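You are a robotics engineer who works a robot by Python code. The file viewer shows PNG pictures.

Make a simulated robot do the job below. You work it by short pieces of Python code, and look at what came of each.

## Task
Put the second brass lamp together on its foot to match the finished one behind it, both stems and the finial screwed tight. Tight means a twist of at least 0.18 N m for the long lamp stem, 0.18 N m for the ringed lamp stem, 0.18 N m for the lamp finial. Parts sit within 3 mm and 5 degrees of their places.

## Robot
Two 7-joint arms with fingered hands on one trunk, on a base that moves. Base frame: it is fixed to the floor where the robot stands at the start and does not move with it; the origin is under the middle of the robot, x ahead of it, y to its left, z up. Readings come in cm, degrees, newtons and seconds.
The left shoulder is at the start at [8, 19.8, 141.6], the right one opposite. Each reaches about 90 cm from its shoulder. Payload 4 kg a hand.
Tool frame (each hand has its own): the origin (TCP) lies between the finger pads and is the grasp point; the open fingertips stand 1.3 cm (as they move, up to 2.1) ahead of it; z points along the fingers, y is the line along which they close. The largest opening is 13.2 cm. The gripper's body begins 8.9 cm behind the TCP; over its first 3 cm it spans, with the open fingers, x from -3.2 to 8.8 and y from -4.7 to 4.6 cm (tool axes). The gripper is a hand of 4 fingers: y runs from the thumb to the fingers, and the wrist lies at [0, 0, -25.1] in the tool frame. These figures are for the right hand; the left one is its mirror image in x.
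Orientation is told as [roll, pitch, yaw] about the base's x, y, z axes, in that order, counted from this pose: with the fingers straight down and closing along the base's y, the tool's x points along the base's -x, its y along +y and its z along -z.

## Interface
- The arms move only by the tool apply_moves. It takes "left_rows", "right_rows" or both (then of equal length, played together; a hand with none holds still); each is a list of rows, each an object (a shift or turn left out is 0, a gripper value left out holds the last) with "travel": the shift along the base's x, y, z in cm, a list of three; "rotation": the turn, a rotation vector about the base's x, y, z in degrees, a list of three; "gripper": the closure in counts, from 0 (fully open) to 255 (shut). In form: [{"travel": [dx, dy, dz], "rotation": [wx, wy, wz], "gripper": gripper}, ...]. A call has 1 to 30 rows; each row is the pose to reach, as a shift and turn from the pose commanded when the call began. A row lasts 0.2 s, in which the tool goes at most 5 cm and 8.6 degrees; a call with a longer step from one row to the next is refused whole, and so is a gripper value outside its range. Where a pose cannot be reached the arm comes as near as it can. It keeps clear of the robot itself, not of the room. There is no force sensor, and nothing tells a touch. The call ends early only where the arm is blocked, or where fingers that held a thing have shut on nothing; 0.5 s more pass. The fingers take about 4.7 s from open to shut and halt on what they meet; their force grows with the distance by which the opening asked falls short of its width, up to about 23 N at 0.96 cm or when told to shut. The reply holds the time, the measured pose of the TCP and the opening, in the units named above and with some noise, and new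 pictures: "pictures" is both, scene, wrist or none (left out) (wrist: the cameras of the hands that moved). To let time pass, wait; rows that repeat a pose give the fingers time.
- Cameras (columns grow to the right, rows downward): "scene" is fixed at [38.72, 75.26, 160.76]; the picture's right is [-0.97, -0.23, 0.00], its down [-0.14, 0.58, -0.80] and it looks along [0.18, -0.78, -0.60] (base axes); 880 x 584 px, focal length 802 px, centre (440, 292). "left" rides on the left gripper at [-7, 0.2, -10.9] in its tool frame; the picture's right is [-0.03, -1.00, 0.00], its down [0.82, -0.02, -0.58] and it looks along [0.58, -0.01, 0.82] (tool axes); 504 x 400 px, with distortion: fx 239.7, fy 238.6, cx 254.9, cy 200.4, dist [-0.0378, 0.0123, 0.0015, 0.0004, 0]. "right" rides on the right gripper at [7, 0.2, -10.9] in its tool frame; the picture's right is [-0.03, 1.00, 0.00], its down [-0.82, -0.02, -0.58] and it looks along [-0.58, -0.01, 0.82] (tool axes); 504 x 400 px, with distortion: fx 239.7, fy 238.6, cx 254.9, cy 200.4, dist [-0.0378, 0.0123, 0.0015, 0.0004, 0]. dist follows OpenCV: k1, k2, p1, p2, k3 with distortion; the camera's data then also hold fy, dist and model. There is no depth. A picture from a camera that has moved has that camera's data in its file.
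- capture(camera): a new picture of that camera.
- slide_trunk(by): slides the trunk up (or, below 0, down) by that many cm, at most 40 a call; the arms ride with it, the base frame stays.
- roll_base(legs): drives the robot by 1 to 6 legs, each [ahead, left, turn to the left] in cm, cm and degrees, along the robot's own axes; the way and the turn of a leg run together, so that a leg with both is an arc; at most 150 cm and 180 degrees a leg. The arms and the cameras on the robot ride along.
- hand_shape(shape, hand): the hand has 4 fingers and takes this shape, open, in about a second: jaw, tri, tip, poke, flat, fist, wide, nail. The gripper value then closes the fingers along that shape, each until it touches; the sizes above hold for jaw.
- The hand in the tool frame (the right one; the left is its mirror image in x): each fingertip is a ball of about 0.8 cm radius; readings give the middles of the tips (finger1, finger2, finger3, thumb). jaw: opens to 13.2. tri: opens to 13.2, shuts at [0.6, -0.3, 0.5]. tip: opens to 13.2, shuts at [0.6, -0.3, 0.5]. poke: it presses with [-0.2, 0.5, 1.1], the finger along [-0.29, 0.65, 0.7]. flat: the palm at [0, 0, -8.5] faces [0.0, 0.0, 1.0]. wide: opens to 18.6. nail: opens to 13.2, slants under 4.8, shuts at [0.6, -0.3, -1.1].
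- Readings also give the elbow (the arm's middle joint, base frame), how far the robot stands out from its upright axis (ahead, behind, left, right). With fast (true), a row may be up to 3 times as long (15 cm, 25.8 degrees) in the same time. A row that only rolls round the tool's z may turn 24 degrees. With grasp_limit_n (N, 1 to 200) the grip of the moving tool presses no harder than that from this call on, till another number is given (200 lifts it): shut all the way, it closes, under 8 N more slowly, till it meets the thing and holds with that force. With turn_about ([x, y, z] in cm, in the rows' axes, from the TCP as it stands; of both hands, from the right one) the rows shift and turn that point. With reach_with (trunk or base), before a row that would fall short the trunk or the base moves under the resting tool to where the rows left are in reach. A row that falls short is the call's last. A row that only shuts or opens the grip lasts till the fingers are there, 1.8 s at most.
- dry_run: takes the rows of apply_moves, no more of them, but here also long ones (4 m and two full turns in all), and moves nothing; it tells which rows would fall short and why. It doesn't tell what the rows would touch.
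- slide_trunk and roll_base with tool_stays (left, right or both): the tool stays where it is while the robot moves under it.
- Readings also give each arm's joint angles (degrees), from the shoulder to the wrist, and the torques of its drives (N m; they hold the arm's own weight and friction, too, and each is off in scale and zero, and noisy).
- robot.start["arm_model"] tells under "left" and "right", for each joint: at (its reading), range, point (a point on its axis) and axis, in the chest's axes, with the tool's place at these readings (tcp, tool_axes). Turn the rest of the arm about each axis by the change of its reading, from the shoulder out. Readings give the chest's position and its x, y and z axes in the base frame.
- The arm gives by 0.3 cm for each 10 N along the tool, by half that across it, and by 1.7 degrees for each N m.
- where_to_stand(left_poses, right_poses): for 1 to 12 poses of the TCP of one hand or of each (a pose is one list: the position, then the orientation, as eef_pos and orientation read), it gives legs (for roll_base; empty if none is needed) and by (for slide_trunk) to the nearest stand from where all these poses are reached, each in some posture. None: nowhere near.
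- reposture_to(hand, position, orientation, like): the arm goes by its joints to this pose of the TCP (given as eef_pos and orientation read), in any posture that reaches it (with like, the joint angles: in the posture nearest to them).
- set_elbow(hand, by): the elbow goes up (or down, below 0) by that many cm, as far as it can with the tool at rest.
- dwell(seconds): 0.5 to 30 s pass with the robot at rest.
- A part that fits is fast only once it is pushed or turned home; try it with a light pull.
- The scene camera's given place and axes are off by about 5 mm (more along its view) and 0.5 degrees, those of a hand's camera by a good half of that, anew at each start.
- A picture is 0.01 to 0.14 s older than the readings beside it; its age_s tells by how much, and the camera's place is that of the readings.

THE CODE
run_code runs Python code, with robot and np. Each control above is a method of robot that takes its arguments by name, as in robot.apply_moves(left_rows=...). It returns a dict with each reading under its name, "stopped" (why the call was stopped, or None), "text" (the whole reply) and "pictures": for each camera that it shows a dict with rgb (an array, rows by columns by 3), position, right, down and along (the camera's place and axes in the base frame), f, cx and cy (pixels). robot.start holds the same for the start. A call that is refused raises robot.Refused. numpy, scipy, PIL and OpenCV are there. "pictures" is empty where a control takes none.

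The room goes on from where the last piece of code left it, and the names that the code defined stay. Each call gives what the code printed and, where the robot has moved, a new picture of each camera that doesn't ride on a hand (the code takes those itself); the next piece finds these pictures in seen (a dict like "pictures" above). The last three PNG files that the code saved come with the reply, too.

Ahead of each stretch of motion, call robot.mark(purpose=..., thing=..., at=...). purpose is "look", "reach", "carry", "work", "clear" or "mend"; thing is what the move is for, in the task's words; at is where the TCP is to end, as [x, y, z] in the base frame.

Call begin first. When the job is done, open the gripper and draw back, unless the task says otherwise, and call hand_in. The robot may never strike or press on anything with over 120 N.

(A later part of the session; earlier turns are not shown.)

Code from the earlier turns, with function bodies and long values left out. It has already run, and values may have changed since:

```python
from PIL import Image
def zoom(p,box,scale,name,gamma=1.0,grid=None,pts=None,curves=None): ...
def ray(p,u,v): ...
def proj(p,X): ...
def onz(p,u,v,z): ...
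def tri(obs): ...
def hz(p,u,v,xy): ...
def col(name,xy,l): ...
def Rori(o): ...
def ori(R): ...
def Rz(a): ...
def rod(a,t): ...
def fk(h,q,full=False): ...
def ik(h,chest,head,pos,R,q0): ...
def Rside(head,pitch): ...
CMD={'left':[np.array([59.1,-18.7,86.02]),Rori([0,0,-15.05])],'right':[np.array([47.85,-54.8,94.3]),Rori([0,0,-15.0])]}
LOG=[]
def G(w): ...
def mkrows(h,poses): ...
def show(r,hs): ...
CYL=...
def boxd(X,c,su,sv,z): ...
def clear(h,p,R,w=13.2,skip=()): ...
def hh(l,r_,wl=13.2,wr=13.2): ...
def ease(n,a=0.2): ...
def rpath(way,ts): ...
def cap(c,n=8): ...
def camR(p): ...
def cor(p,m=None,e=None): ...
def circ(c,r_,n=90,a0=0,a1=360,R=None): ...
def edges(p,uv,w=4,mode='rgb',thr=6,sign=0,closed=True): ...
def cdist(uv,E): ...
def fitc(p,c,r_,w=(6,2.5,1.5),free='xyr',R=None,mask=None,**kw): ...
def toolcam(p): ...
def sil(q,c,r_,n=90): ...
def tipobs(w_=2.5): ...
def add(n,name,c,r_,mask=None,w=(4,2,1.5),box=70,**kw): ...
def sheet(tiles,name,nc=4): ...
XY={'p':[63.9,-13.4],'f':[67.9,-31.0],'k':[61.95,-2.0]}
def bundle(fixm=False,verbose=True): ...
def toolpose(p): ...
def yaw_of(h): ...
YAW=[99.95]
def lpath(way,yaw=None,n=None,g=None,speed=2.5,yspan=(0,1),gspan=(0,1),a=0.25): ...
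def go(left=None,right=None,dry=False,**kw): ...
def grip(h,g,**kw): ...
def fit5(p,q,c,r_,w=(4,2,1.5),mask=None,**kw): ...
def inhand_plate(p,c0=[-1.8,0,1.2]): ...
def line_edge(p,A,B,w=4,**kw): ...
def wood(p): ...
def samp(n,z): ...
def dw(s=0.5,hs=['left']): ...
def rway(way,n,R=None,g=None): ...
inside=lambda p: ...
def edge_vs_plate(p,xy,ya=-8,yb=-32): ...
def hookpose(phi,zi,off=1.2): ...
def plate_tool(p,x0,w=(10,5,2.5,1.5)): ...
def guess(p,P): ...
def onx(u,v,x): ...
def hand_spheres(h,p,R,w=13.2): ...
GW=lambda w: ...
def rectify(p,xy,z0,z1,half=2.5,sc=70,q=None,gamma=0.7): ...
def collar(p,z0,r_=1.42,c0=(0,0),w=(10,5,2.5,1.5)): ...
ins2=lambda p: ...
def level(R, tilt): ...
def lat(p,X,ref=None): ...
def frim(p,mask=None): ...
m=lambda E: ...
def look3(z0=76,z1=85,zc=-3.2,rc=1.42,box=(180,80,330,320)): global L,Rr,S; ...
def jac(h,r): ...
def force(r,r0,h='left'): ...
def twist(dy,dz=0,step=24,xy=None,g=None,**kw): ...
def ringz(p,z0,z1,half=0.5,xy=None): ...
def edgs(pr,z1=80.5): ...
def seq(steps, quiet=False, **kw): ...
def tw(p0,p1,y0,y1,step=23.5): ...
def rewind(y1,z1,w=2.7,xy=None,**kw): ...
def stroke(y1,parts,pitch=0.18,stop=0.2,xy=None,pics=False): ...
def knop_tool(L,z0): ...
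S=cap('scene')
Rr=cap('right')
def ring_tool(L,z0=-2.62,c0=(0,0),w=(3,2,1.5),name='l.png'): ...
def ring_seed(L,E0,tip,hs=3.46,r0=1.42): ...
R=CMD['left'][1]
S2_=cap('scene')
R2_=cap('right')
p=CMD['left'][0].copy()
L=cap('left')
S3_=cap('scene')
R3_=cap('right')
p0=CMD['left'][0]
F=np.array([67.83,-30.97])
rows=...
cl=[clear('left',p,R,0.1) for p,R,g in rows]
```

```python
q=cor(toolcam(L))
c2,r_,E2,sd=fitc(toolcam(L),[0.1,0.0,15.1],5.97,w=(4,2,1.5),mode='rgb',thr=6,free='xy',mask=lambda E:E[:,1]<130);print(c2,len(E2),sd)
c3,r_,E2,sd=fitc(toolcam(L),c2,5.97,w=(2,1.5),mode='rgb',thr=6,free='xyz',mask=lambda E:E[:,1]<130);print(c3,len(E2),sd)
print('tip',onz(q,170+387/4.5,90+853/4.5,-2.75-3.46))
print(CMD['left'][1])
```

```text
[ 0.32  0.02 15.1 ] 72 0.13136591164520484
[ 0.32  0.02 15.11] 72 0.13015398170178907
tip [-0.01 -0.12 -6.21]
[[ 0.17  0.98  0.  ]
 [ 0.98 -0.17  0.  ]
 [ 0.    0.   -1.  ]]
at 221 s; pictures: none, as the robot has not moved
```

```python
r_free=LOG[-1][0]
R=CMD['left'][1];p=CMD['left'][0]+R@[0.23,0.02,0];F=p[:2].copy();print(F)
seq([(np.r_[F,91.85],265,None),(np.r_[F,91.55],270,None),(np.r_[F,91.3],272,None),(np.r_[F,91.1],272,None)])
print('F',force(LOG[-1][0],r_free))
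look3(z0=85,z1=94.5,zc=None,box=(170,60,340,310));c=ring_tool(L,z0=-2.7,c0=(0.11,0),w=(2.5,2,1.5),name=None)
```

```text
[ 67.89 -30.75]
left t 221.7 pos [67.92, -30.71, 91.29] cmd [ 67.89 -30.75  91.1 ] ori [-0.1, 0.1, -88.5] cmd [  0.   0. -88.] w 0.01 chest 134.23
   q [-23.1, 22.1, 18.6, 71.5, 120.8, 146.8, 160.6] tau [0.38, 14.73, 12.09, 6.17, -0.22, -0.15, -0.04]
   tips [[-1.82, 0.44, 0.44], [1.78, 0.6, 0.58], [1.78, -0.52, 0.55], [-1.92, -0.46, 0.54]]
F [-2.68  1.97  3.9 ]
collar [ 0.11  0.02 -2.72] 114 0.17
at 222 s; pictures: scene, s.png
```

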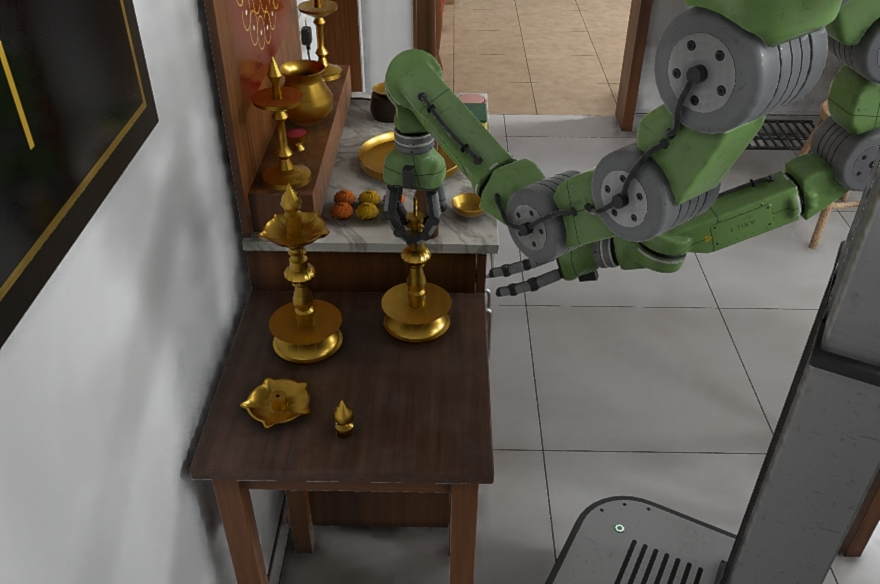

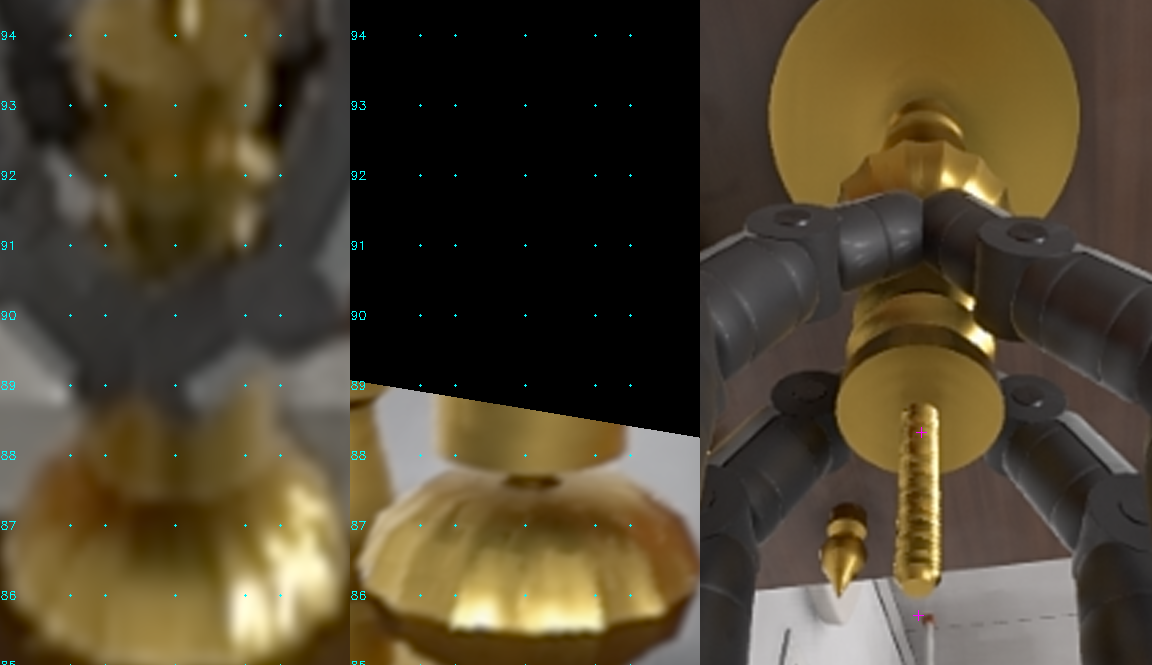

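```python
robot.mark(purpose='work',thing='ringed lamp stem',at=[67.87,-30.75,90.6])
F=np.array([67.87,-30.75]);p=CMD['left'][0].copy()
print([ (y,clear('left',p,Rori([0,0,y]),0.1,skip=('long','lstud','stud','knop'))) for y in range(270,-80,-30)])
R_a=Rr;S_a=S
seq(tw(p,np.r_[F,90.98],272,225)+tw(np.r_[F,90.98],np.r_[F,90.93],225,107.5))
print('F',force(LOG[-1][0],r_free))
look3(z0=85,z1=94.5,zc=None,box=(170,60,340,310));c=ring_tool(L,z0=-2.75,c0=(0.11,0),w=(2.5,2,1.5),name=None)
```

```text
[(270, ('pillar', np.float64(1.8))), (240, ('pillar', np.float64(4.2))), (210, ('pillar', np.float64(5.7))), (180, ('pillar', np.float64(5.7))), (150, ('pillar', np.float64(5.7))), (120, ('pillar', np.float64(5.1))), (90, ('pillar', np.float64(5.1))), (60, ('pillar', np.float64(5.4))), (30, ('pillar', np.float64(5.7))), (0, ('pillar', np.float64(5.7))), (-30, ('pillar', np.float64(5.7))), (-60, ('pillar', np.float64(3.2)))]
left t 223.6 pos [67.75, -30.72, 91.16] cmd [ 67.87 -30.75  90.93] ori [0.3, 0.2, 106.7] cmd [  0.    0.  107.5] w 0.01 chest 134.23
   q [-23.1, 12.3, 41.3, 53.6, 129.0, 136.4, 3.6] tau [-1.26, 14.11, 12.83, 5.84, 0.43, 0.52, -0.12]
   tips [[-1.82, 0.44, 0.44], [1.78, 0.6, 0.58], [1.78, -0.52, 0.55], [-1.92, -0.46, 0.54]]
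F [2.83 1.4  0.6 ]
collar [ 0.2  -0.08 -2.79] 104 0.23
at 224 s; pictures: scene, s.png
```

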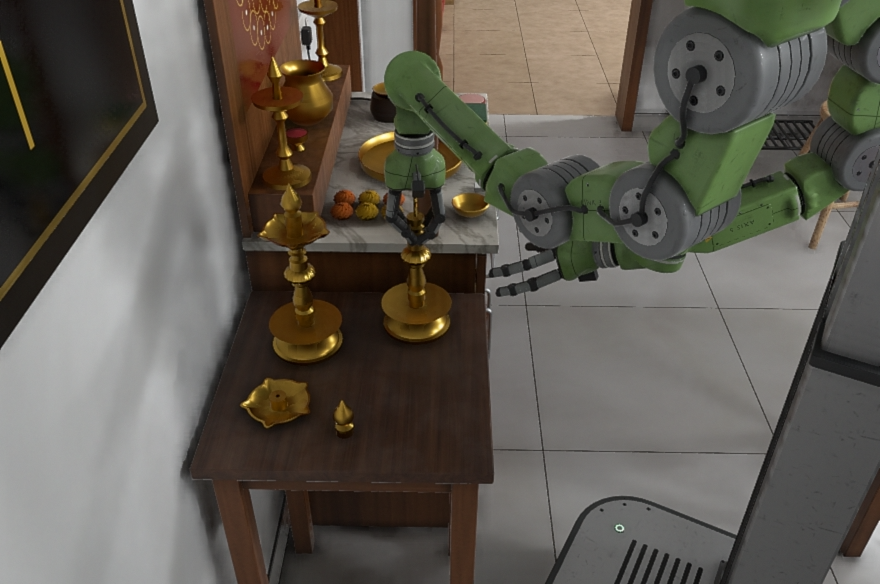

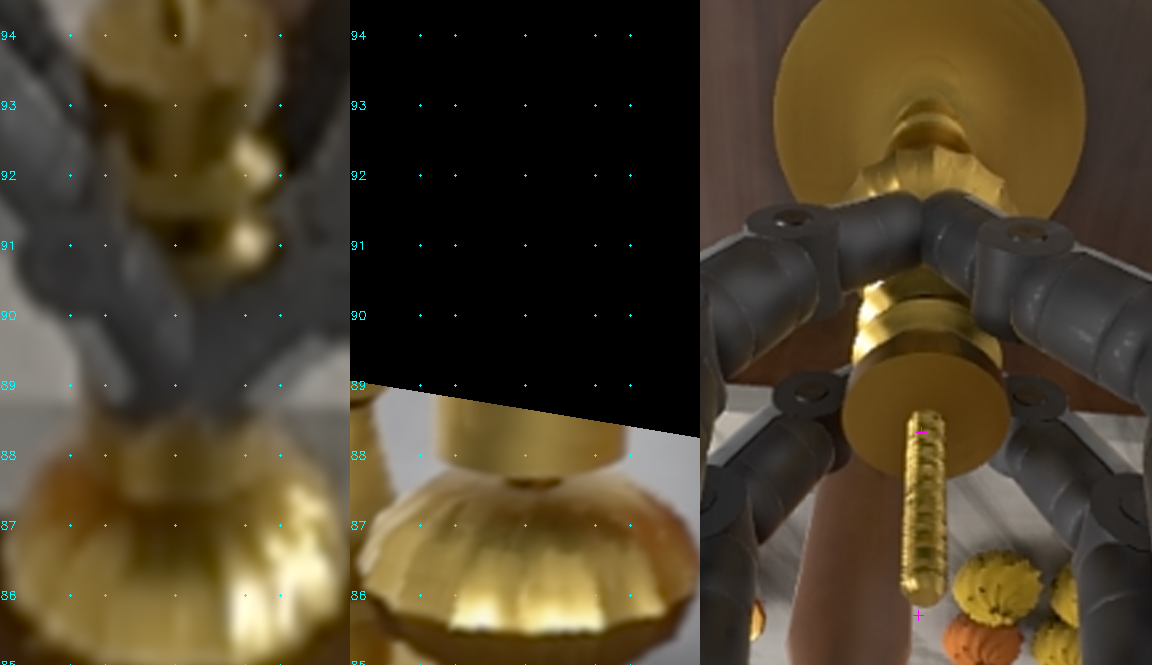

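```python
def gapz(p):
    # lower edge of the ringed stem against the knop's equator, right camera
    from scipy.ndimage import gaussian_filter1d as gf
    im=rectify(p,XY['f'],84.5,88.4,half=1.5,sc=100,gamma=1).astype(float)
    b=np.r_[im[:,75:105,2].mean(1)+im[:,215:245,2].mean(1)];d=gf(b,3,order=1);k=np.argmax(d[20:130])+20
    e=gf(im[:,75:245,0].mean(1),3,order=1);k2=np.argmin(e[260:320])+260
    return round(88.4-k/100,2),round(88.4-k2/100,2),round((k2-k)/100,2)
print(gapz(R_a),gapz(Rr))
stroke(-57,1,pitch=0.14)
look3(z0=85,z1=94.5,zc=None,box=(170,60,340,310));c=ring_tool(L,z0=-2.75,c0=(0.11,0),w=(2.5,2,1.5),name=None);print(gapz(Rr),frim(S))
```

```text
(np.float64(87.8), np.float64(85.51), np.float64(2.29)) (np.float64(87.75), np.float64(85.51), np.float64(2.24))
-57 225.4 [68.0, -30.74, 90.94] cmd z 90.87 lag -0.6 tau7 -0.14 q7 -151.4 F [ 7.4 -2.5 -3.3] w 0.01
collar [ 0.09  0.02 -2.94] 110 0.18
(np.float64(87.71), np.float64(85.52), np.float64(2.19)) [ 67.88 -30.65  72.75]
at 225 s; pictures: scene, s.png
```

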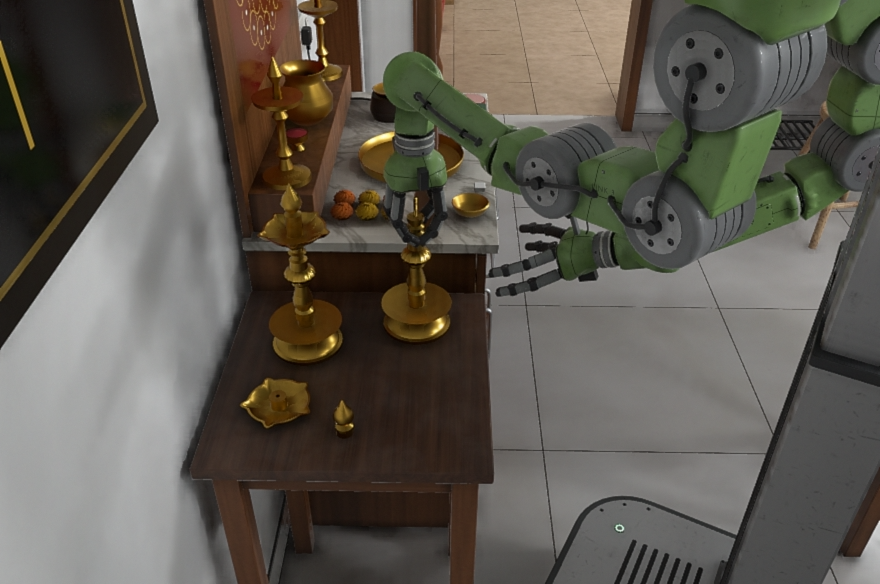

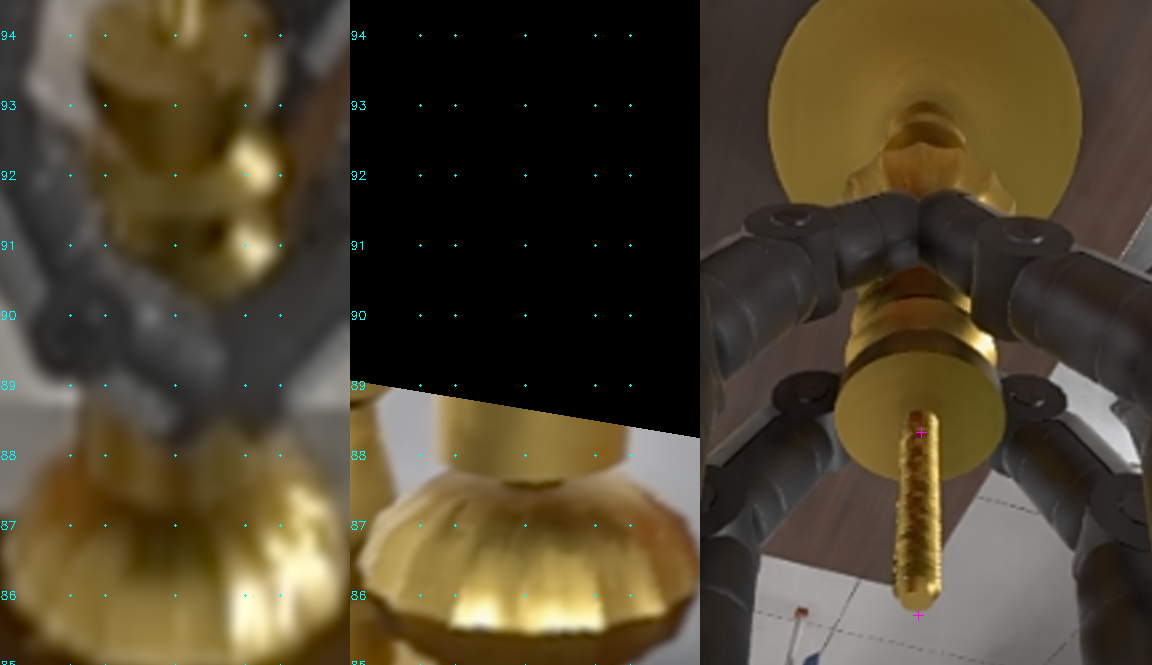

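```python
def cyc(z,y0=277,y1=-65,parts=1,pitch=0.125,stop=0.14,w=2.0,zc=-2.7,**kw):
    r=rewind(y0,z,w=w,quiet=True,**kw)
    print('regrip',r['left_eef_pos'],'q7',r['left_joint angles'][6],'tau7',r['left_joint torques'][6],r['left_fingertips'])
    s=stroke(y1,parts,pitch=pitch,stop=stop);print('   tips',LOG[-1][0]['left_fingertips'])
    return s
g0=gapz(Rr)[2]
for z in (91.1,91.0):
    s=cyc(z)
    look3(z0=85,z1=94.5,zc=None,box=(170,60,340,310));c=ring_tool(L,z0=-2.75,c0=(0.11,0),w=(2.5,2,1.5),name=None);g=gapz(Rr);print(g,frim(S))
    if s or g0-g[2]<0.06: break
    g0=g[2]
```

```text
regrip [67.76, -30.75, 91.08] q7 165.4 tau7 -0.07 [[-1.81, 0.64, 0.59], [1.79, 0.61, 0.56], [1.78, -0.52, 0.55], [-1.86, -0.61, 0.47]]
-65 234.4 [67.75, -30.85, 90.93] cmd z 90.98 lag -0.5 tau7 -0.06 q7 -159.1 F [ 5.5 -3.3 -2.7] w 0.01
   tips [[-1.83, 0.49, 0.53], [1.85, 0.48, 0.42], [1.78, -0.52, 0.55], [-1.87, -0.49, 0.32]]
collar [ 0.12  0.03 -2.78] 114 0.21
(np.float64(87.67), np.float64(85.52), np.float64(2.15)) [ 67.88 -30.65  72.75]
at 234 s; pictures: scene, s.png
```

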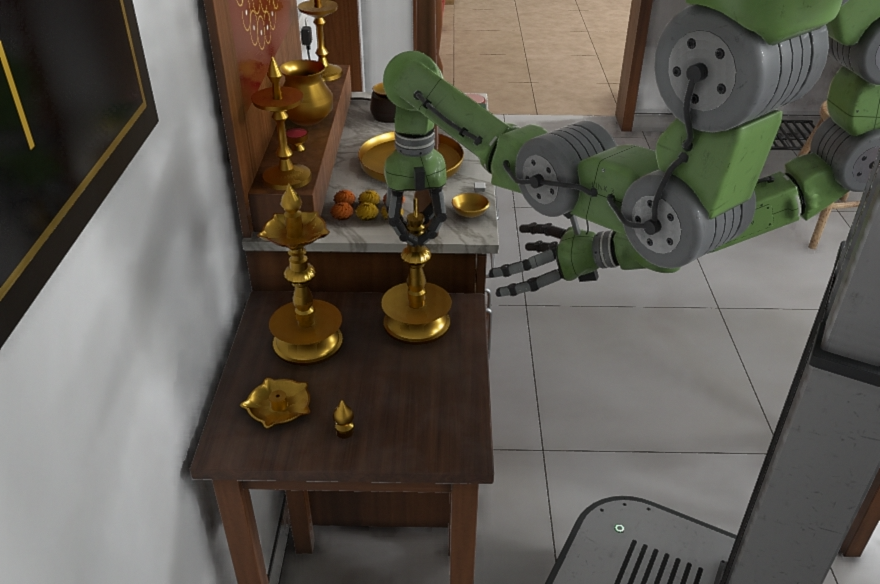

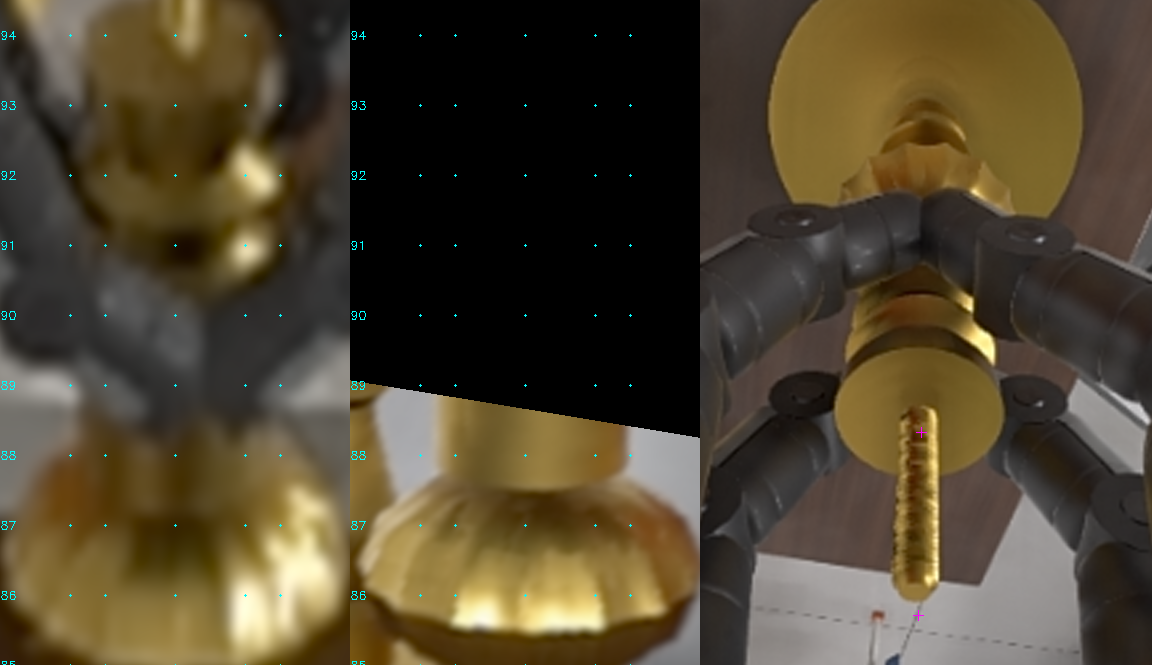

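```python
RS=[Rr]
for z,n in ((91.0,1),(90.88,3)):
    s=cyc(z,parts=n)
    look3(z0=85,z1=94.5,zc=None,box=(170,60,340,310));c=ring_tool(L,z0=-2.75,c0=(0.11,0),w=(2.5,2,1.5),name=None);print(frim(S));RS.append(Rr)
    if s: break
Image.fromarray(np.hstack([rectify(p_,XY['f'],85,88.6,half=2,sc=110) for p_ in RS])).save('r.png')
```

```text
regrip [67.72, -30.86, 91.09] q7 165.4 tau7 -0.05 [[-1.87, 0.54, 0.57], [1.8, 0.62, 0.49], [1.78, -0.52, 0.55], [-1.95, -0.47, 0.5]]
-65 244.2 [67.92, -30.68, 90.87] cmd z 90.88 lag -0.9 tau7 -0.14 q7 -159.0 F [ 6.8 -5.  -3.5] w 0.01
   tips [[-1.87, 0.54, 0.57], [1.86, 0.56, 0.43], [1.79, -0.43, 0.44], [-1.89, -0.45, 0.51]]
collar [ 0.09  0.05 -2.75] 111 0.21
[ 67.88 -30.65  72.75]
regrip [67.91, -30.71, 90.88] q7 166.6 tau7 -0.04 [[-1.77, 0.84, 0.59], [1.81, 0.59, 0.65], [1.87, -0.62, 0.65], [-1.69, -0.67, 0.61]]
163 251.1 [67.95, -30.54, 90.75] cmd z 90.84 lag -0.4 tau7 -0.09 q7 56.7 F [3.7 0.7 2. ] w 0.01
49 252.5 [67.82, -30.63, 90.85] cmd z 90.8 lag -0.4 tau7 -0.11 q7 -52.2 F [ 3.4 -1.8  0.3] w 0.01
-65 254.0 [67.98, -30.8, 90.68] cmd z 90.76 lag -0.8 tau7 -0.12 q7 -160.6 F [ 4.2 -3.2 -1.8] w 0.01
   tips [[-1.72, 0.76, 0.52], [1.82, 0.5, 0.56], [1.78, -0.52, 0.48], [-1.93, -0.35, 0.49]]
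collar [ 0.1   0.01 -2.8 ] 108 0.19
[ 67.88 -30.65  72.75]
at 254 s; pictures: scene, s.png, r.png
```

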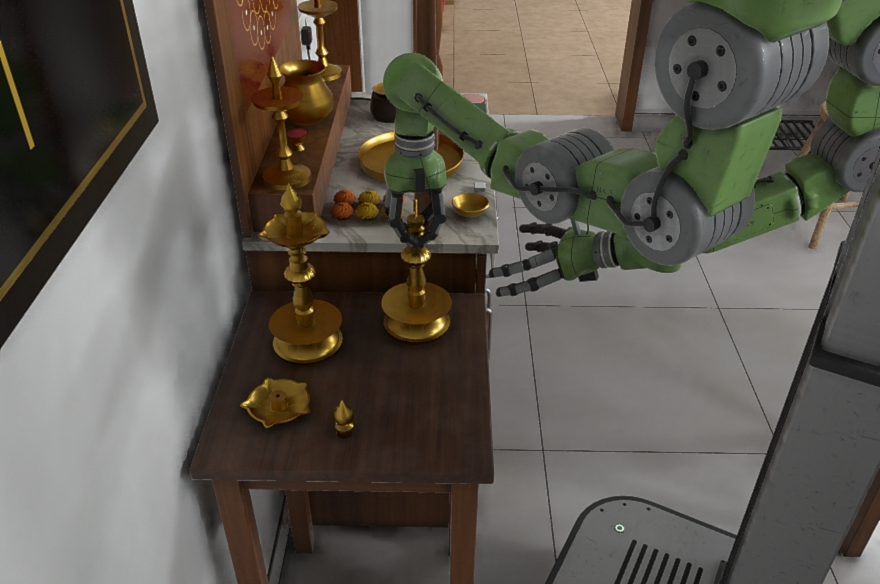

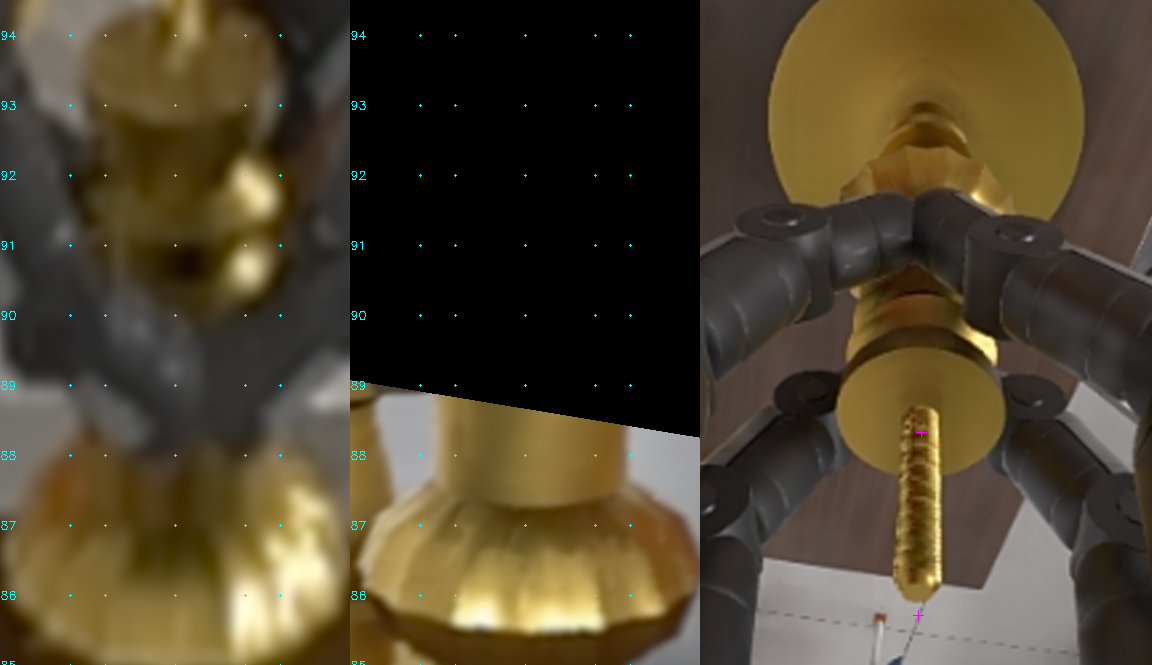

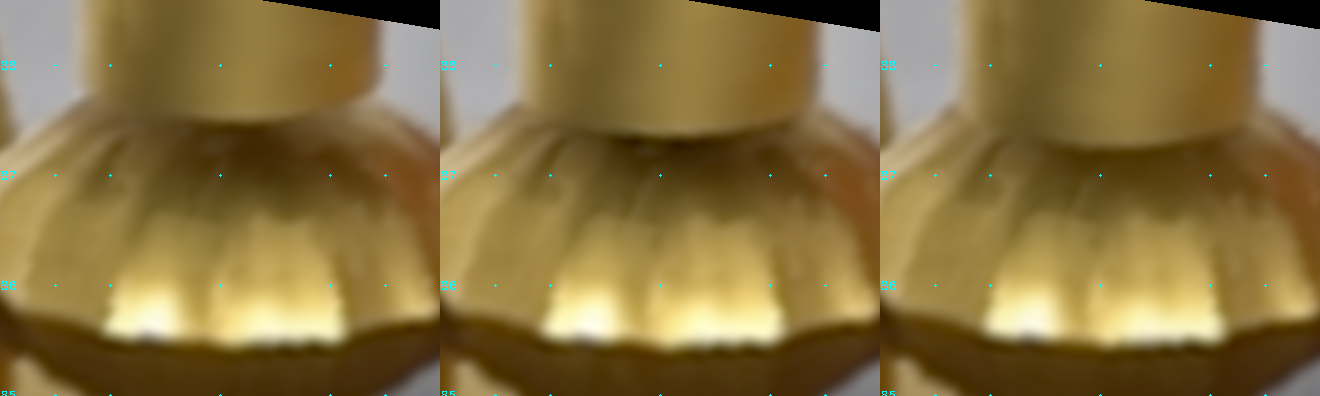

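```python
r=rewind(277,90.76,w=2.0,quiet=True,grasp_limit_n=20)
print('regrip',r['left_eef_pos'],'tau7',r['left_joint torques'][6],r['left_fingertips'])
PR=[cap('right')];PL=[cap('left')]
stroke(-65,5,pitch=0.125,stop=0.13,pics=True);print(LOG[-1][0]['left_fingertips'])
look3(z0=85,z1=94.5,zc=None,box=(170,60,340,310));c=ring_tool(L,z0=-2.75,c0=(0.11,0),w=(2.5,2,1.5),name=None);print(frim(S))
Image.fromarray(np.hstack([rectify(p_,XY['f'],85,88.6,half=2.6,sc=60) for p_ in PR])).save('r.png')
```

```text
regrip [67.88, -30.7, 90.72] tau7 -0.12 [[-1.8, 0.57, 0.43], [1.82, 0.5, 0.56], [1.78, -0.52, 0.48], [-1.88, -0.44, 0.32]]
209 261.7 [67.81, -30.63, 90.65] cmd z 90.74 lag -0.1 tau7 -0.14 q7 99.9 F [ 1.5  1.4 -1. ] w 0.01
140 262.8 [67.83, -30.57, 90.73] cmd z 90.71 lag -0.6 tau7 -0.13 q7 33.6 F [ 3.   0.7 -0.2] w 0.01
72 264.1 [67.89, -30.89, 90.79] cmd z 90.69 lag -0.5 tau7 -0.15 q7 -31.6 F [ 2.1 -1.1  0. ] w 0.01
3 265.0 [67.85, -30.66, 90.72] cmd z 90.66 lag -0.4 tau7 -0.19 q7 -96.4 F [ 4.2  0.6 -0.7] w 0.01
-65 266.2 [67.68, -30.7, 90.66] cmd z 90.64 lag -0.8 tau7 -0.16 q7 -161.4 F [ 7.5 -3.9 -3.9] w 0.01
[[-1.85, 0.57, 0.52], [1.81, 0.37, 0.51], [1.78, -0.52, 0.48], [-1.91, -0.35, 0.44]]
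collar [ 0.09  0.18 -2.75] 114 0.18
[ 67.88 -30.65  72.75]
at 266 s; pictures: scene, s.png, r.png
```

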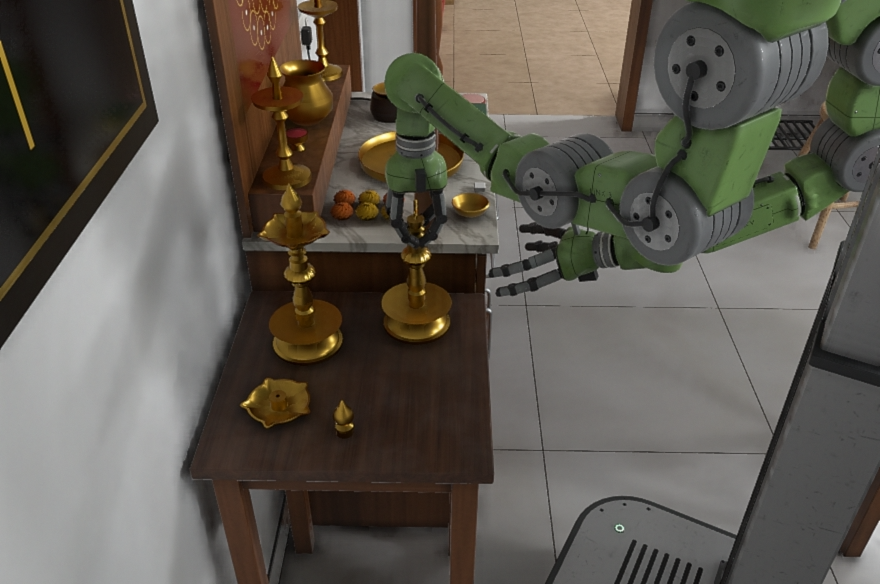

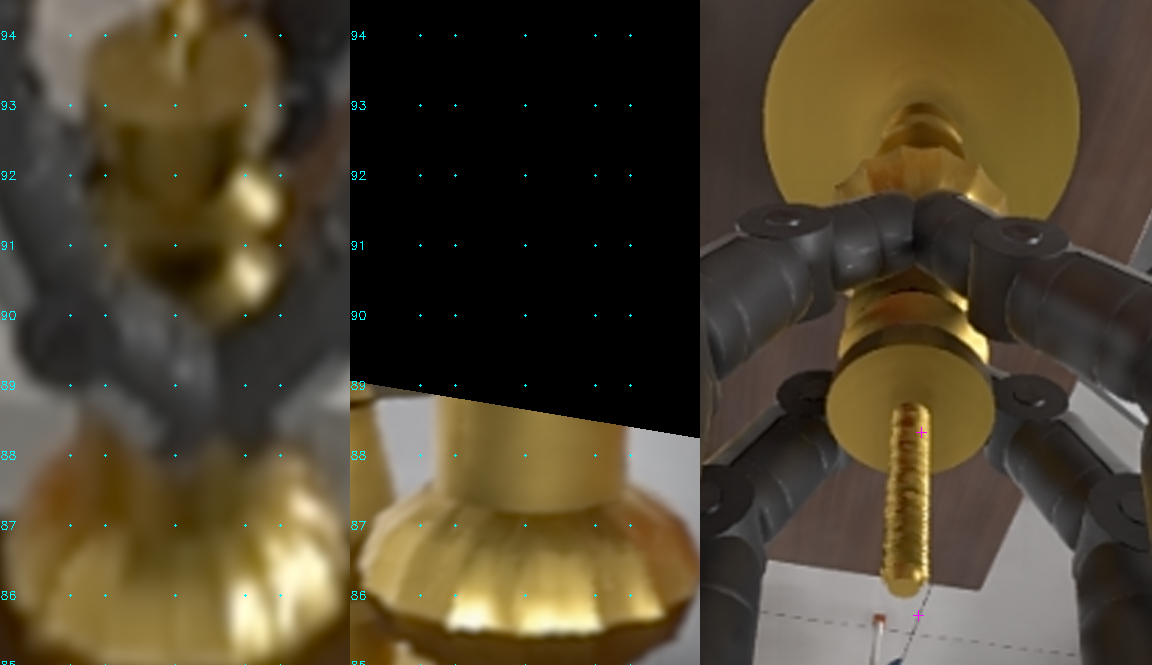

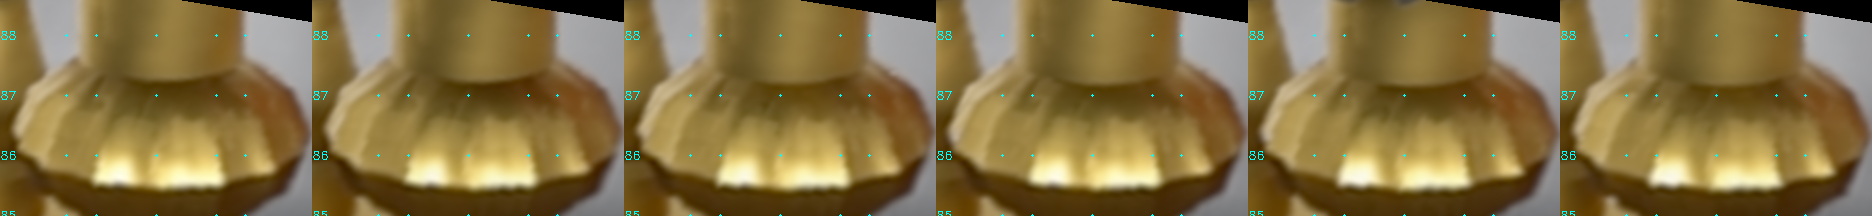

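```python
AX=np.array([67.87,-30.75])
def offp(y,z,o=1.83,oy=0): return np.r_[AX,z]-Rori([0,0,y])@[o,oy,0]
p=CMD['left'][0].copy();y=YAW[0];n=5
st=[(p,y,G(4.0))]+[(offp(y+(45-y)*k/n,p[2]+(89.2-p[2])*k/n,1.83*k/n),y+(45-y)*k/n,None) for k in range(1,n+1)]
print([clear('left',a,Rori([0,0,b]),4.0,skip=('lstud',)) for a,b,_ in st])
try:
    seq(st)
except robot.Refused as e: print(e)
look3(z0=85,z1=94.5,zc=None,box=(150,60,360,340));c=ring_tool(L,z0=-4.2,c0=(1.93,0),w=(4,2.5,2,1.5),name=None)
```

```text
[('knop', np.float64(1.8)), ('knop', np.float64(1.5)), ('knop', np.float64(1.2)), ('knop', np.float64(0.9)), ('knop', np.float64(0.6)), ('knop', np.float64(0.3))]
row 2 steps farther than a row can; nothing moved
collar [ 2.29 -0.   -3.77] 29 0.41
at 266 s; pictures: scene, s.png
```

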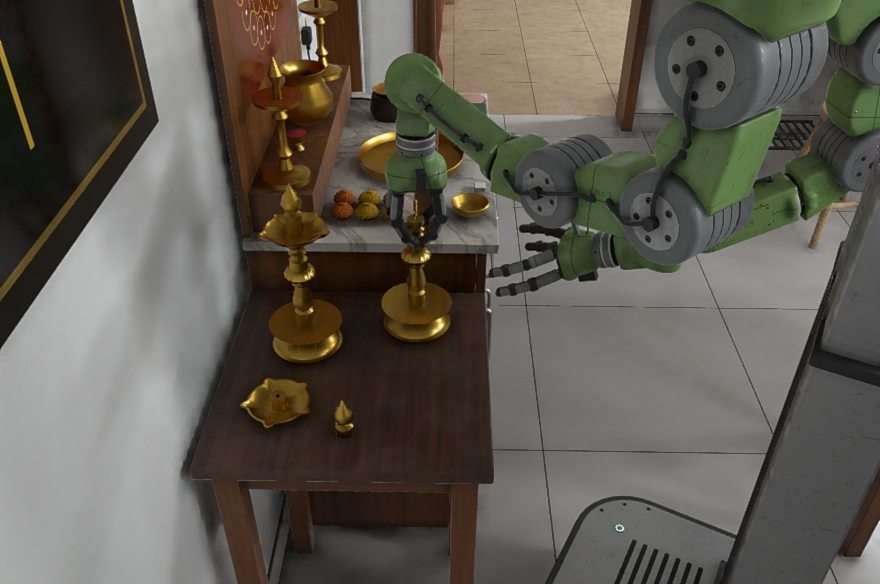

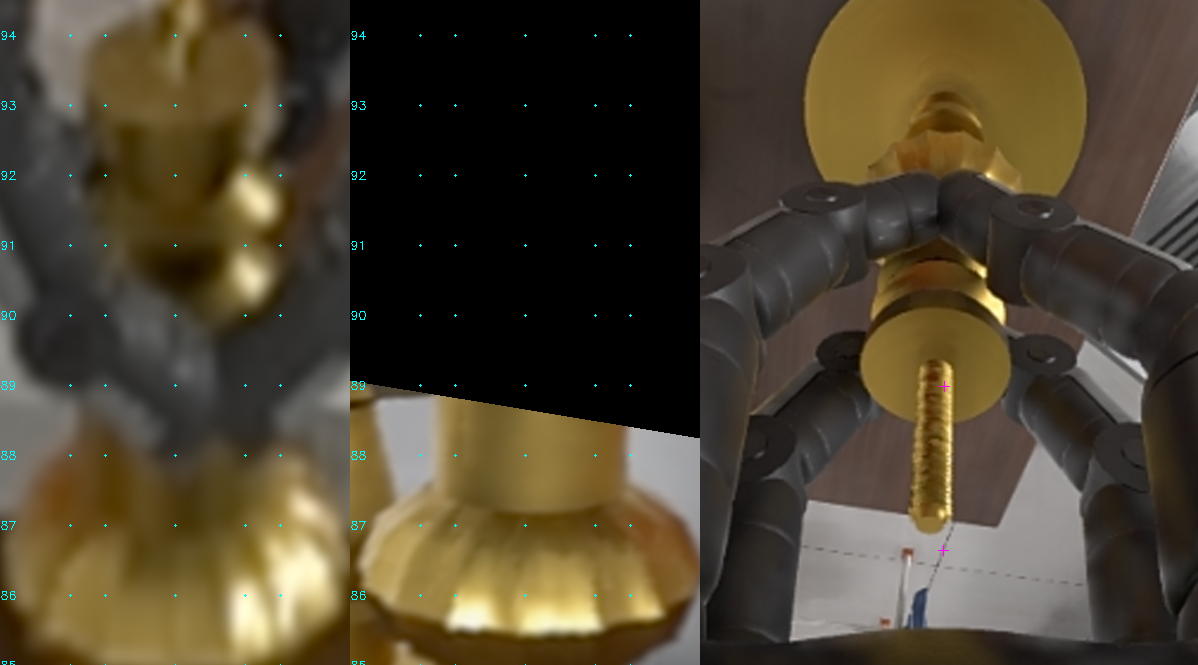

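```python
p=CMD['left'][0].copy();y=YAW[0];n=4
st=[(p,y,G(4.0))]+tw(p,p,y,5)+[(offp(5+33*k/n,p[2]+(89.2-p[2])*k/n,1.83*k/n),5+33*k/n,None) for k in range(1,n+1)]
seq(st)
look3(z0=85,z1=94.5,zc=None,box=(150,60,360,340));c=ring_tool(L,z0=-4.2,c0=(1.93,0),w=(4,2.5,2,1.5),name='l.png')
c2,r_,E2,sd=fitc(toolcam(L),[1.9,0.0,12.3],5.97,w=(4,2,1.5),mode='rgb',thr=6,free='xyz',mask=lambda E:E[:,1]<130);print(c2,len(E2),sd)
```

```text
left t 269.6 pos [69.18, -29.48, 89.3] cmd [ 69.31 -29.62  89.2 ] ori [0.4, 0.1, 37.6] cmd [ 0.  0. 38.] w 4.16 chest 134.75
   q [-21.1, 13.7, 39.4, 49.9, 133.0, 129.9, -63.2] tau [-0.04, 14.63, 12.63, 5.91, 0.04, -0.09, -0.07]
   tips [[-1.79, 2.81, 0.4], [1.83, 2.77, 0.45], [1.82, -2.77, 0.49], [-1.82, -2.82, 0.48]]
collar [ 2.01 -0.21 -4.21] 105 0.24
[ 1.73 -0.3  12.34] 43 0.2096917696506392
at 270 s; pictures: scene, s.png, l.png
```

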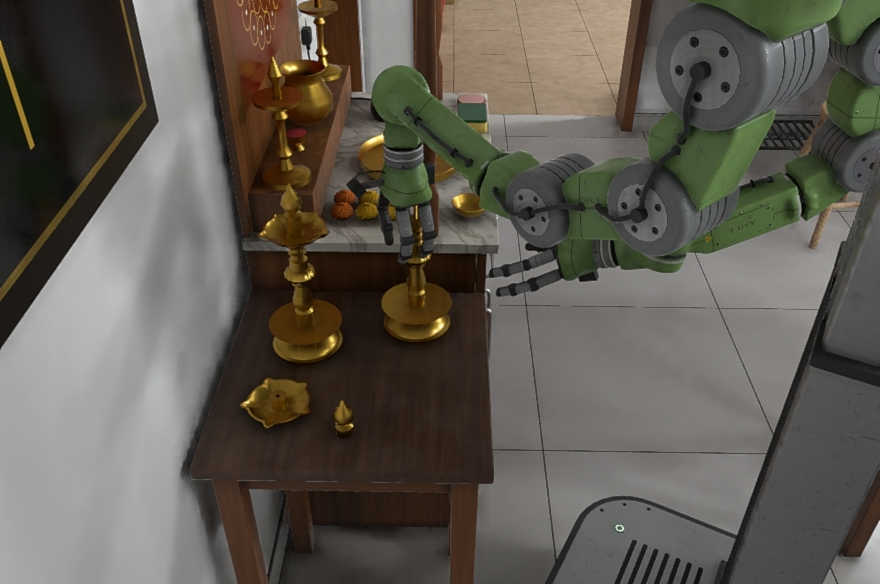

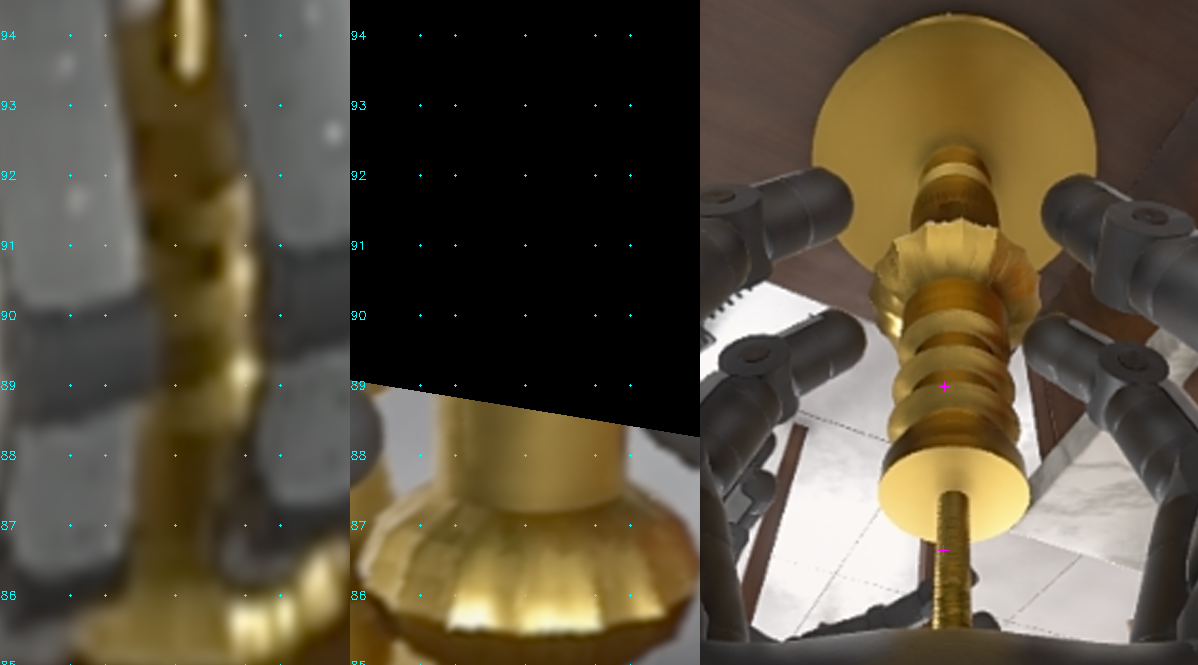

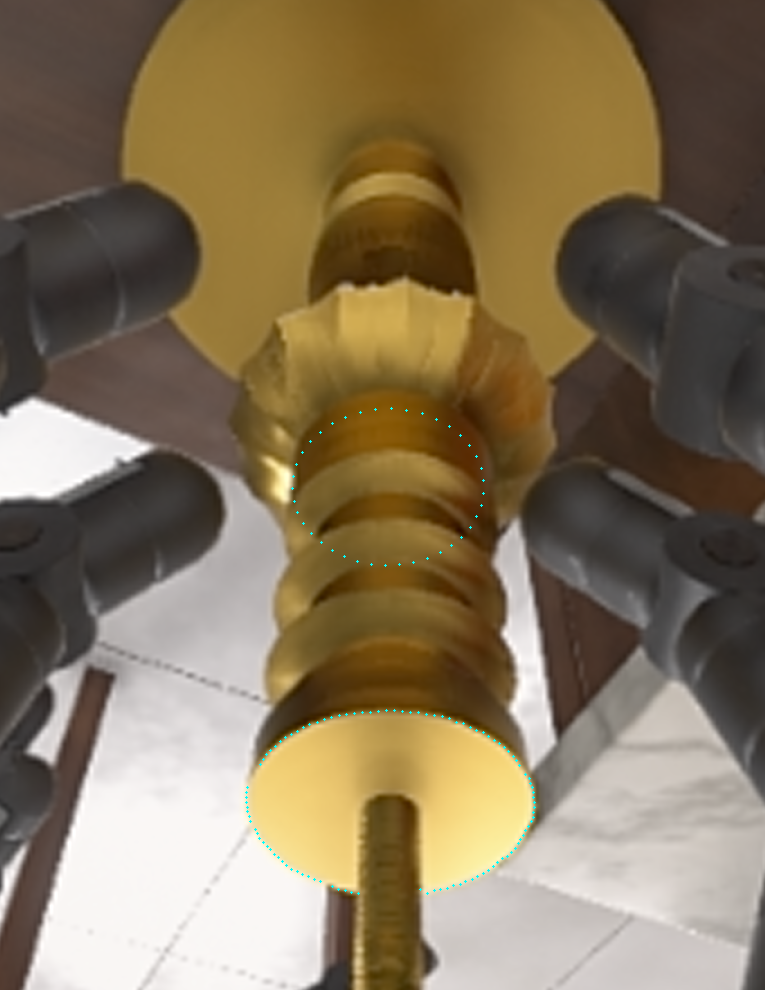

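```python
r_free=LOG[-1][0]
AX=AX+(Rori([0,0,38])@[0.0,-0.21,0])[:2];print(AX)
e=offp(38,89.02)
seq([(e,38,G(3.4)),(e,38,255)],grasp_limit_n=200)
print('F',force(LOG[-1][0],r_free))
look3(z0=85,z1=94.5,zc=None,box=(150,60,360,340));c=ring_tool(L,z0=-4.35,c0=(2,0),w=(4,2.5,2,1.5),name=None);print(frim(S))
```

```text
[ 68.   -30.92]
left t 272.4 pos [69.36, -29.7, 89.07] cmd [ 69.44 -29.79  89.02] ori [0.4, 0.2, 37.6] cmd [ 0.  0. 38.] w 0.51 chest 134.75
   q [-21.1, 14.3, 38.7, 49.6, 133.5, 129.3, -62.7] tau [-0.18, 13.68, 12.74, 5.93, -0.19, 0.06, -0.1]
   tips [[-1.78, 0.73, 0.44], [1.82, 1.96, 0.44], [1.81, -1.89, 0.46], [-1.8, -0.51, 0.52]]
F [ 2.41 -1.89 -1.62]
collar [ 1.99  0.04 -4.39] 108 0.26
[ 67.87 -30.65  72.75]
at 272 s; pictures: scene, s.png
```

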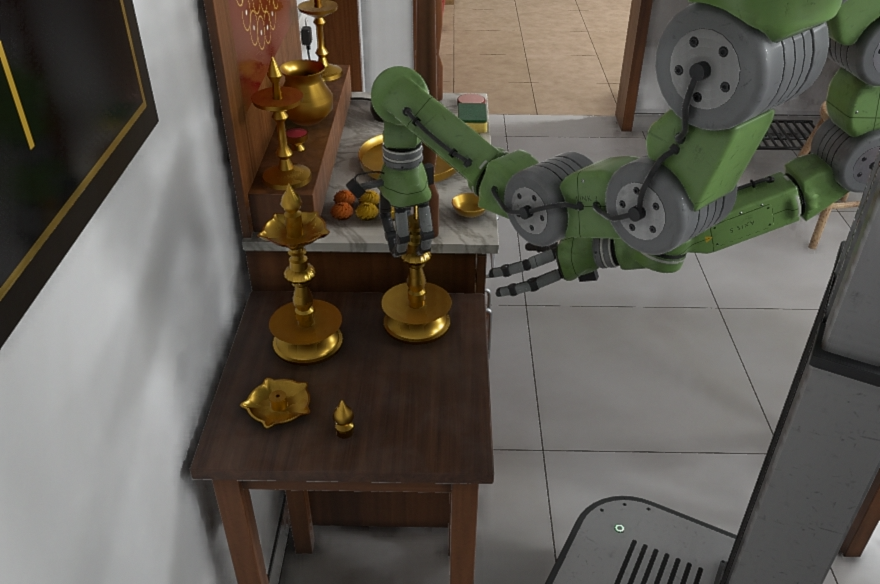

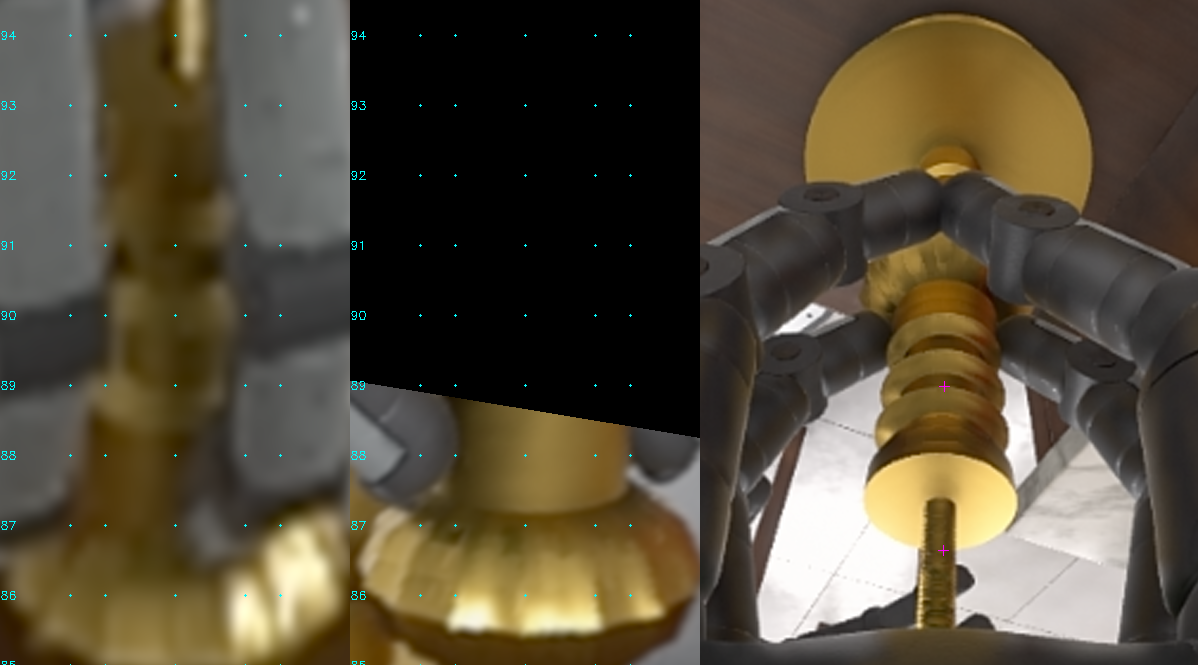

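```python
def otw(dy,o=1.83,step=8):
    y=YAW[0];z=CMD['left'][0][2];n=int(np.ceil(abs(dy)/step-1e-6))
    r=seq([(offp(y+dy*k/n,z,o),y+dy*k/n,None) for k in range(1,n+1)])
    print('F',force(r,r_free),'lag',round((r['left_orientation'][2]-YAW[0]+180)%360-180,1));return r
R_a=Rr
otw(-24)
look3(z0=85,z1=94.5,zc=None,box=(150,60,360,340));c=ring_tool(L,z0=-4.35,c0=(2,0),w=(4,2.5,2,1.5),name=None);print(frim(S))
Image.fromarray(np.hstack([rectify(p_,XY['f'],85,88.6,half=2.6,sc=100) for p_ in (R_a,Rr)])).save('r.png')
```

```text
left t 273.5 pos [69.66, -30.31, 89.09] cmd [ 69.77 -30.47  89.02] ori [0.3, 0.2, 13.9] cmd [ 0.  0. 14.] w 0.67 chest 134.75
   q [-21.6, 15.1, 40.3, 45.8, 135.0, 126.8, -84.5] tau [0.96, 14.39, 11.82, 6.18, -0.31, -0.39, -0.15]
   tips [[-1.78, 0.73, 0.44], [1.78, 1.98, 0.56], [1.73, -1.92, 0.48], [-1.8, -0.51, 0.52]]
F [-2.03 -0.72  1.66] lag -0.1
collar [ 1.96  0.02 -4.36] 111 0.16
[ 67.88 -30.64  72.75]
at 282 s; pictures: scene, s.png, r.png
```

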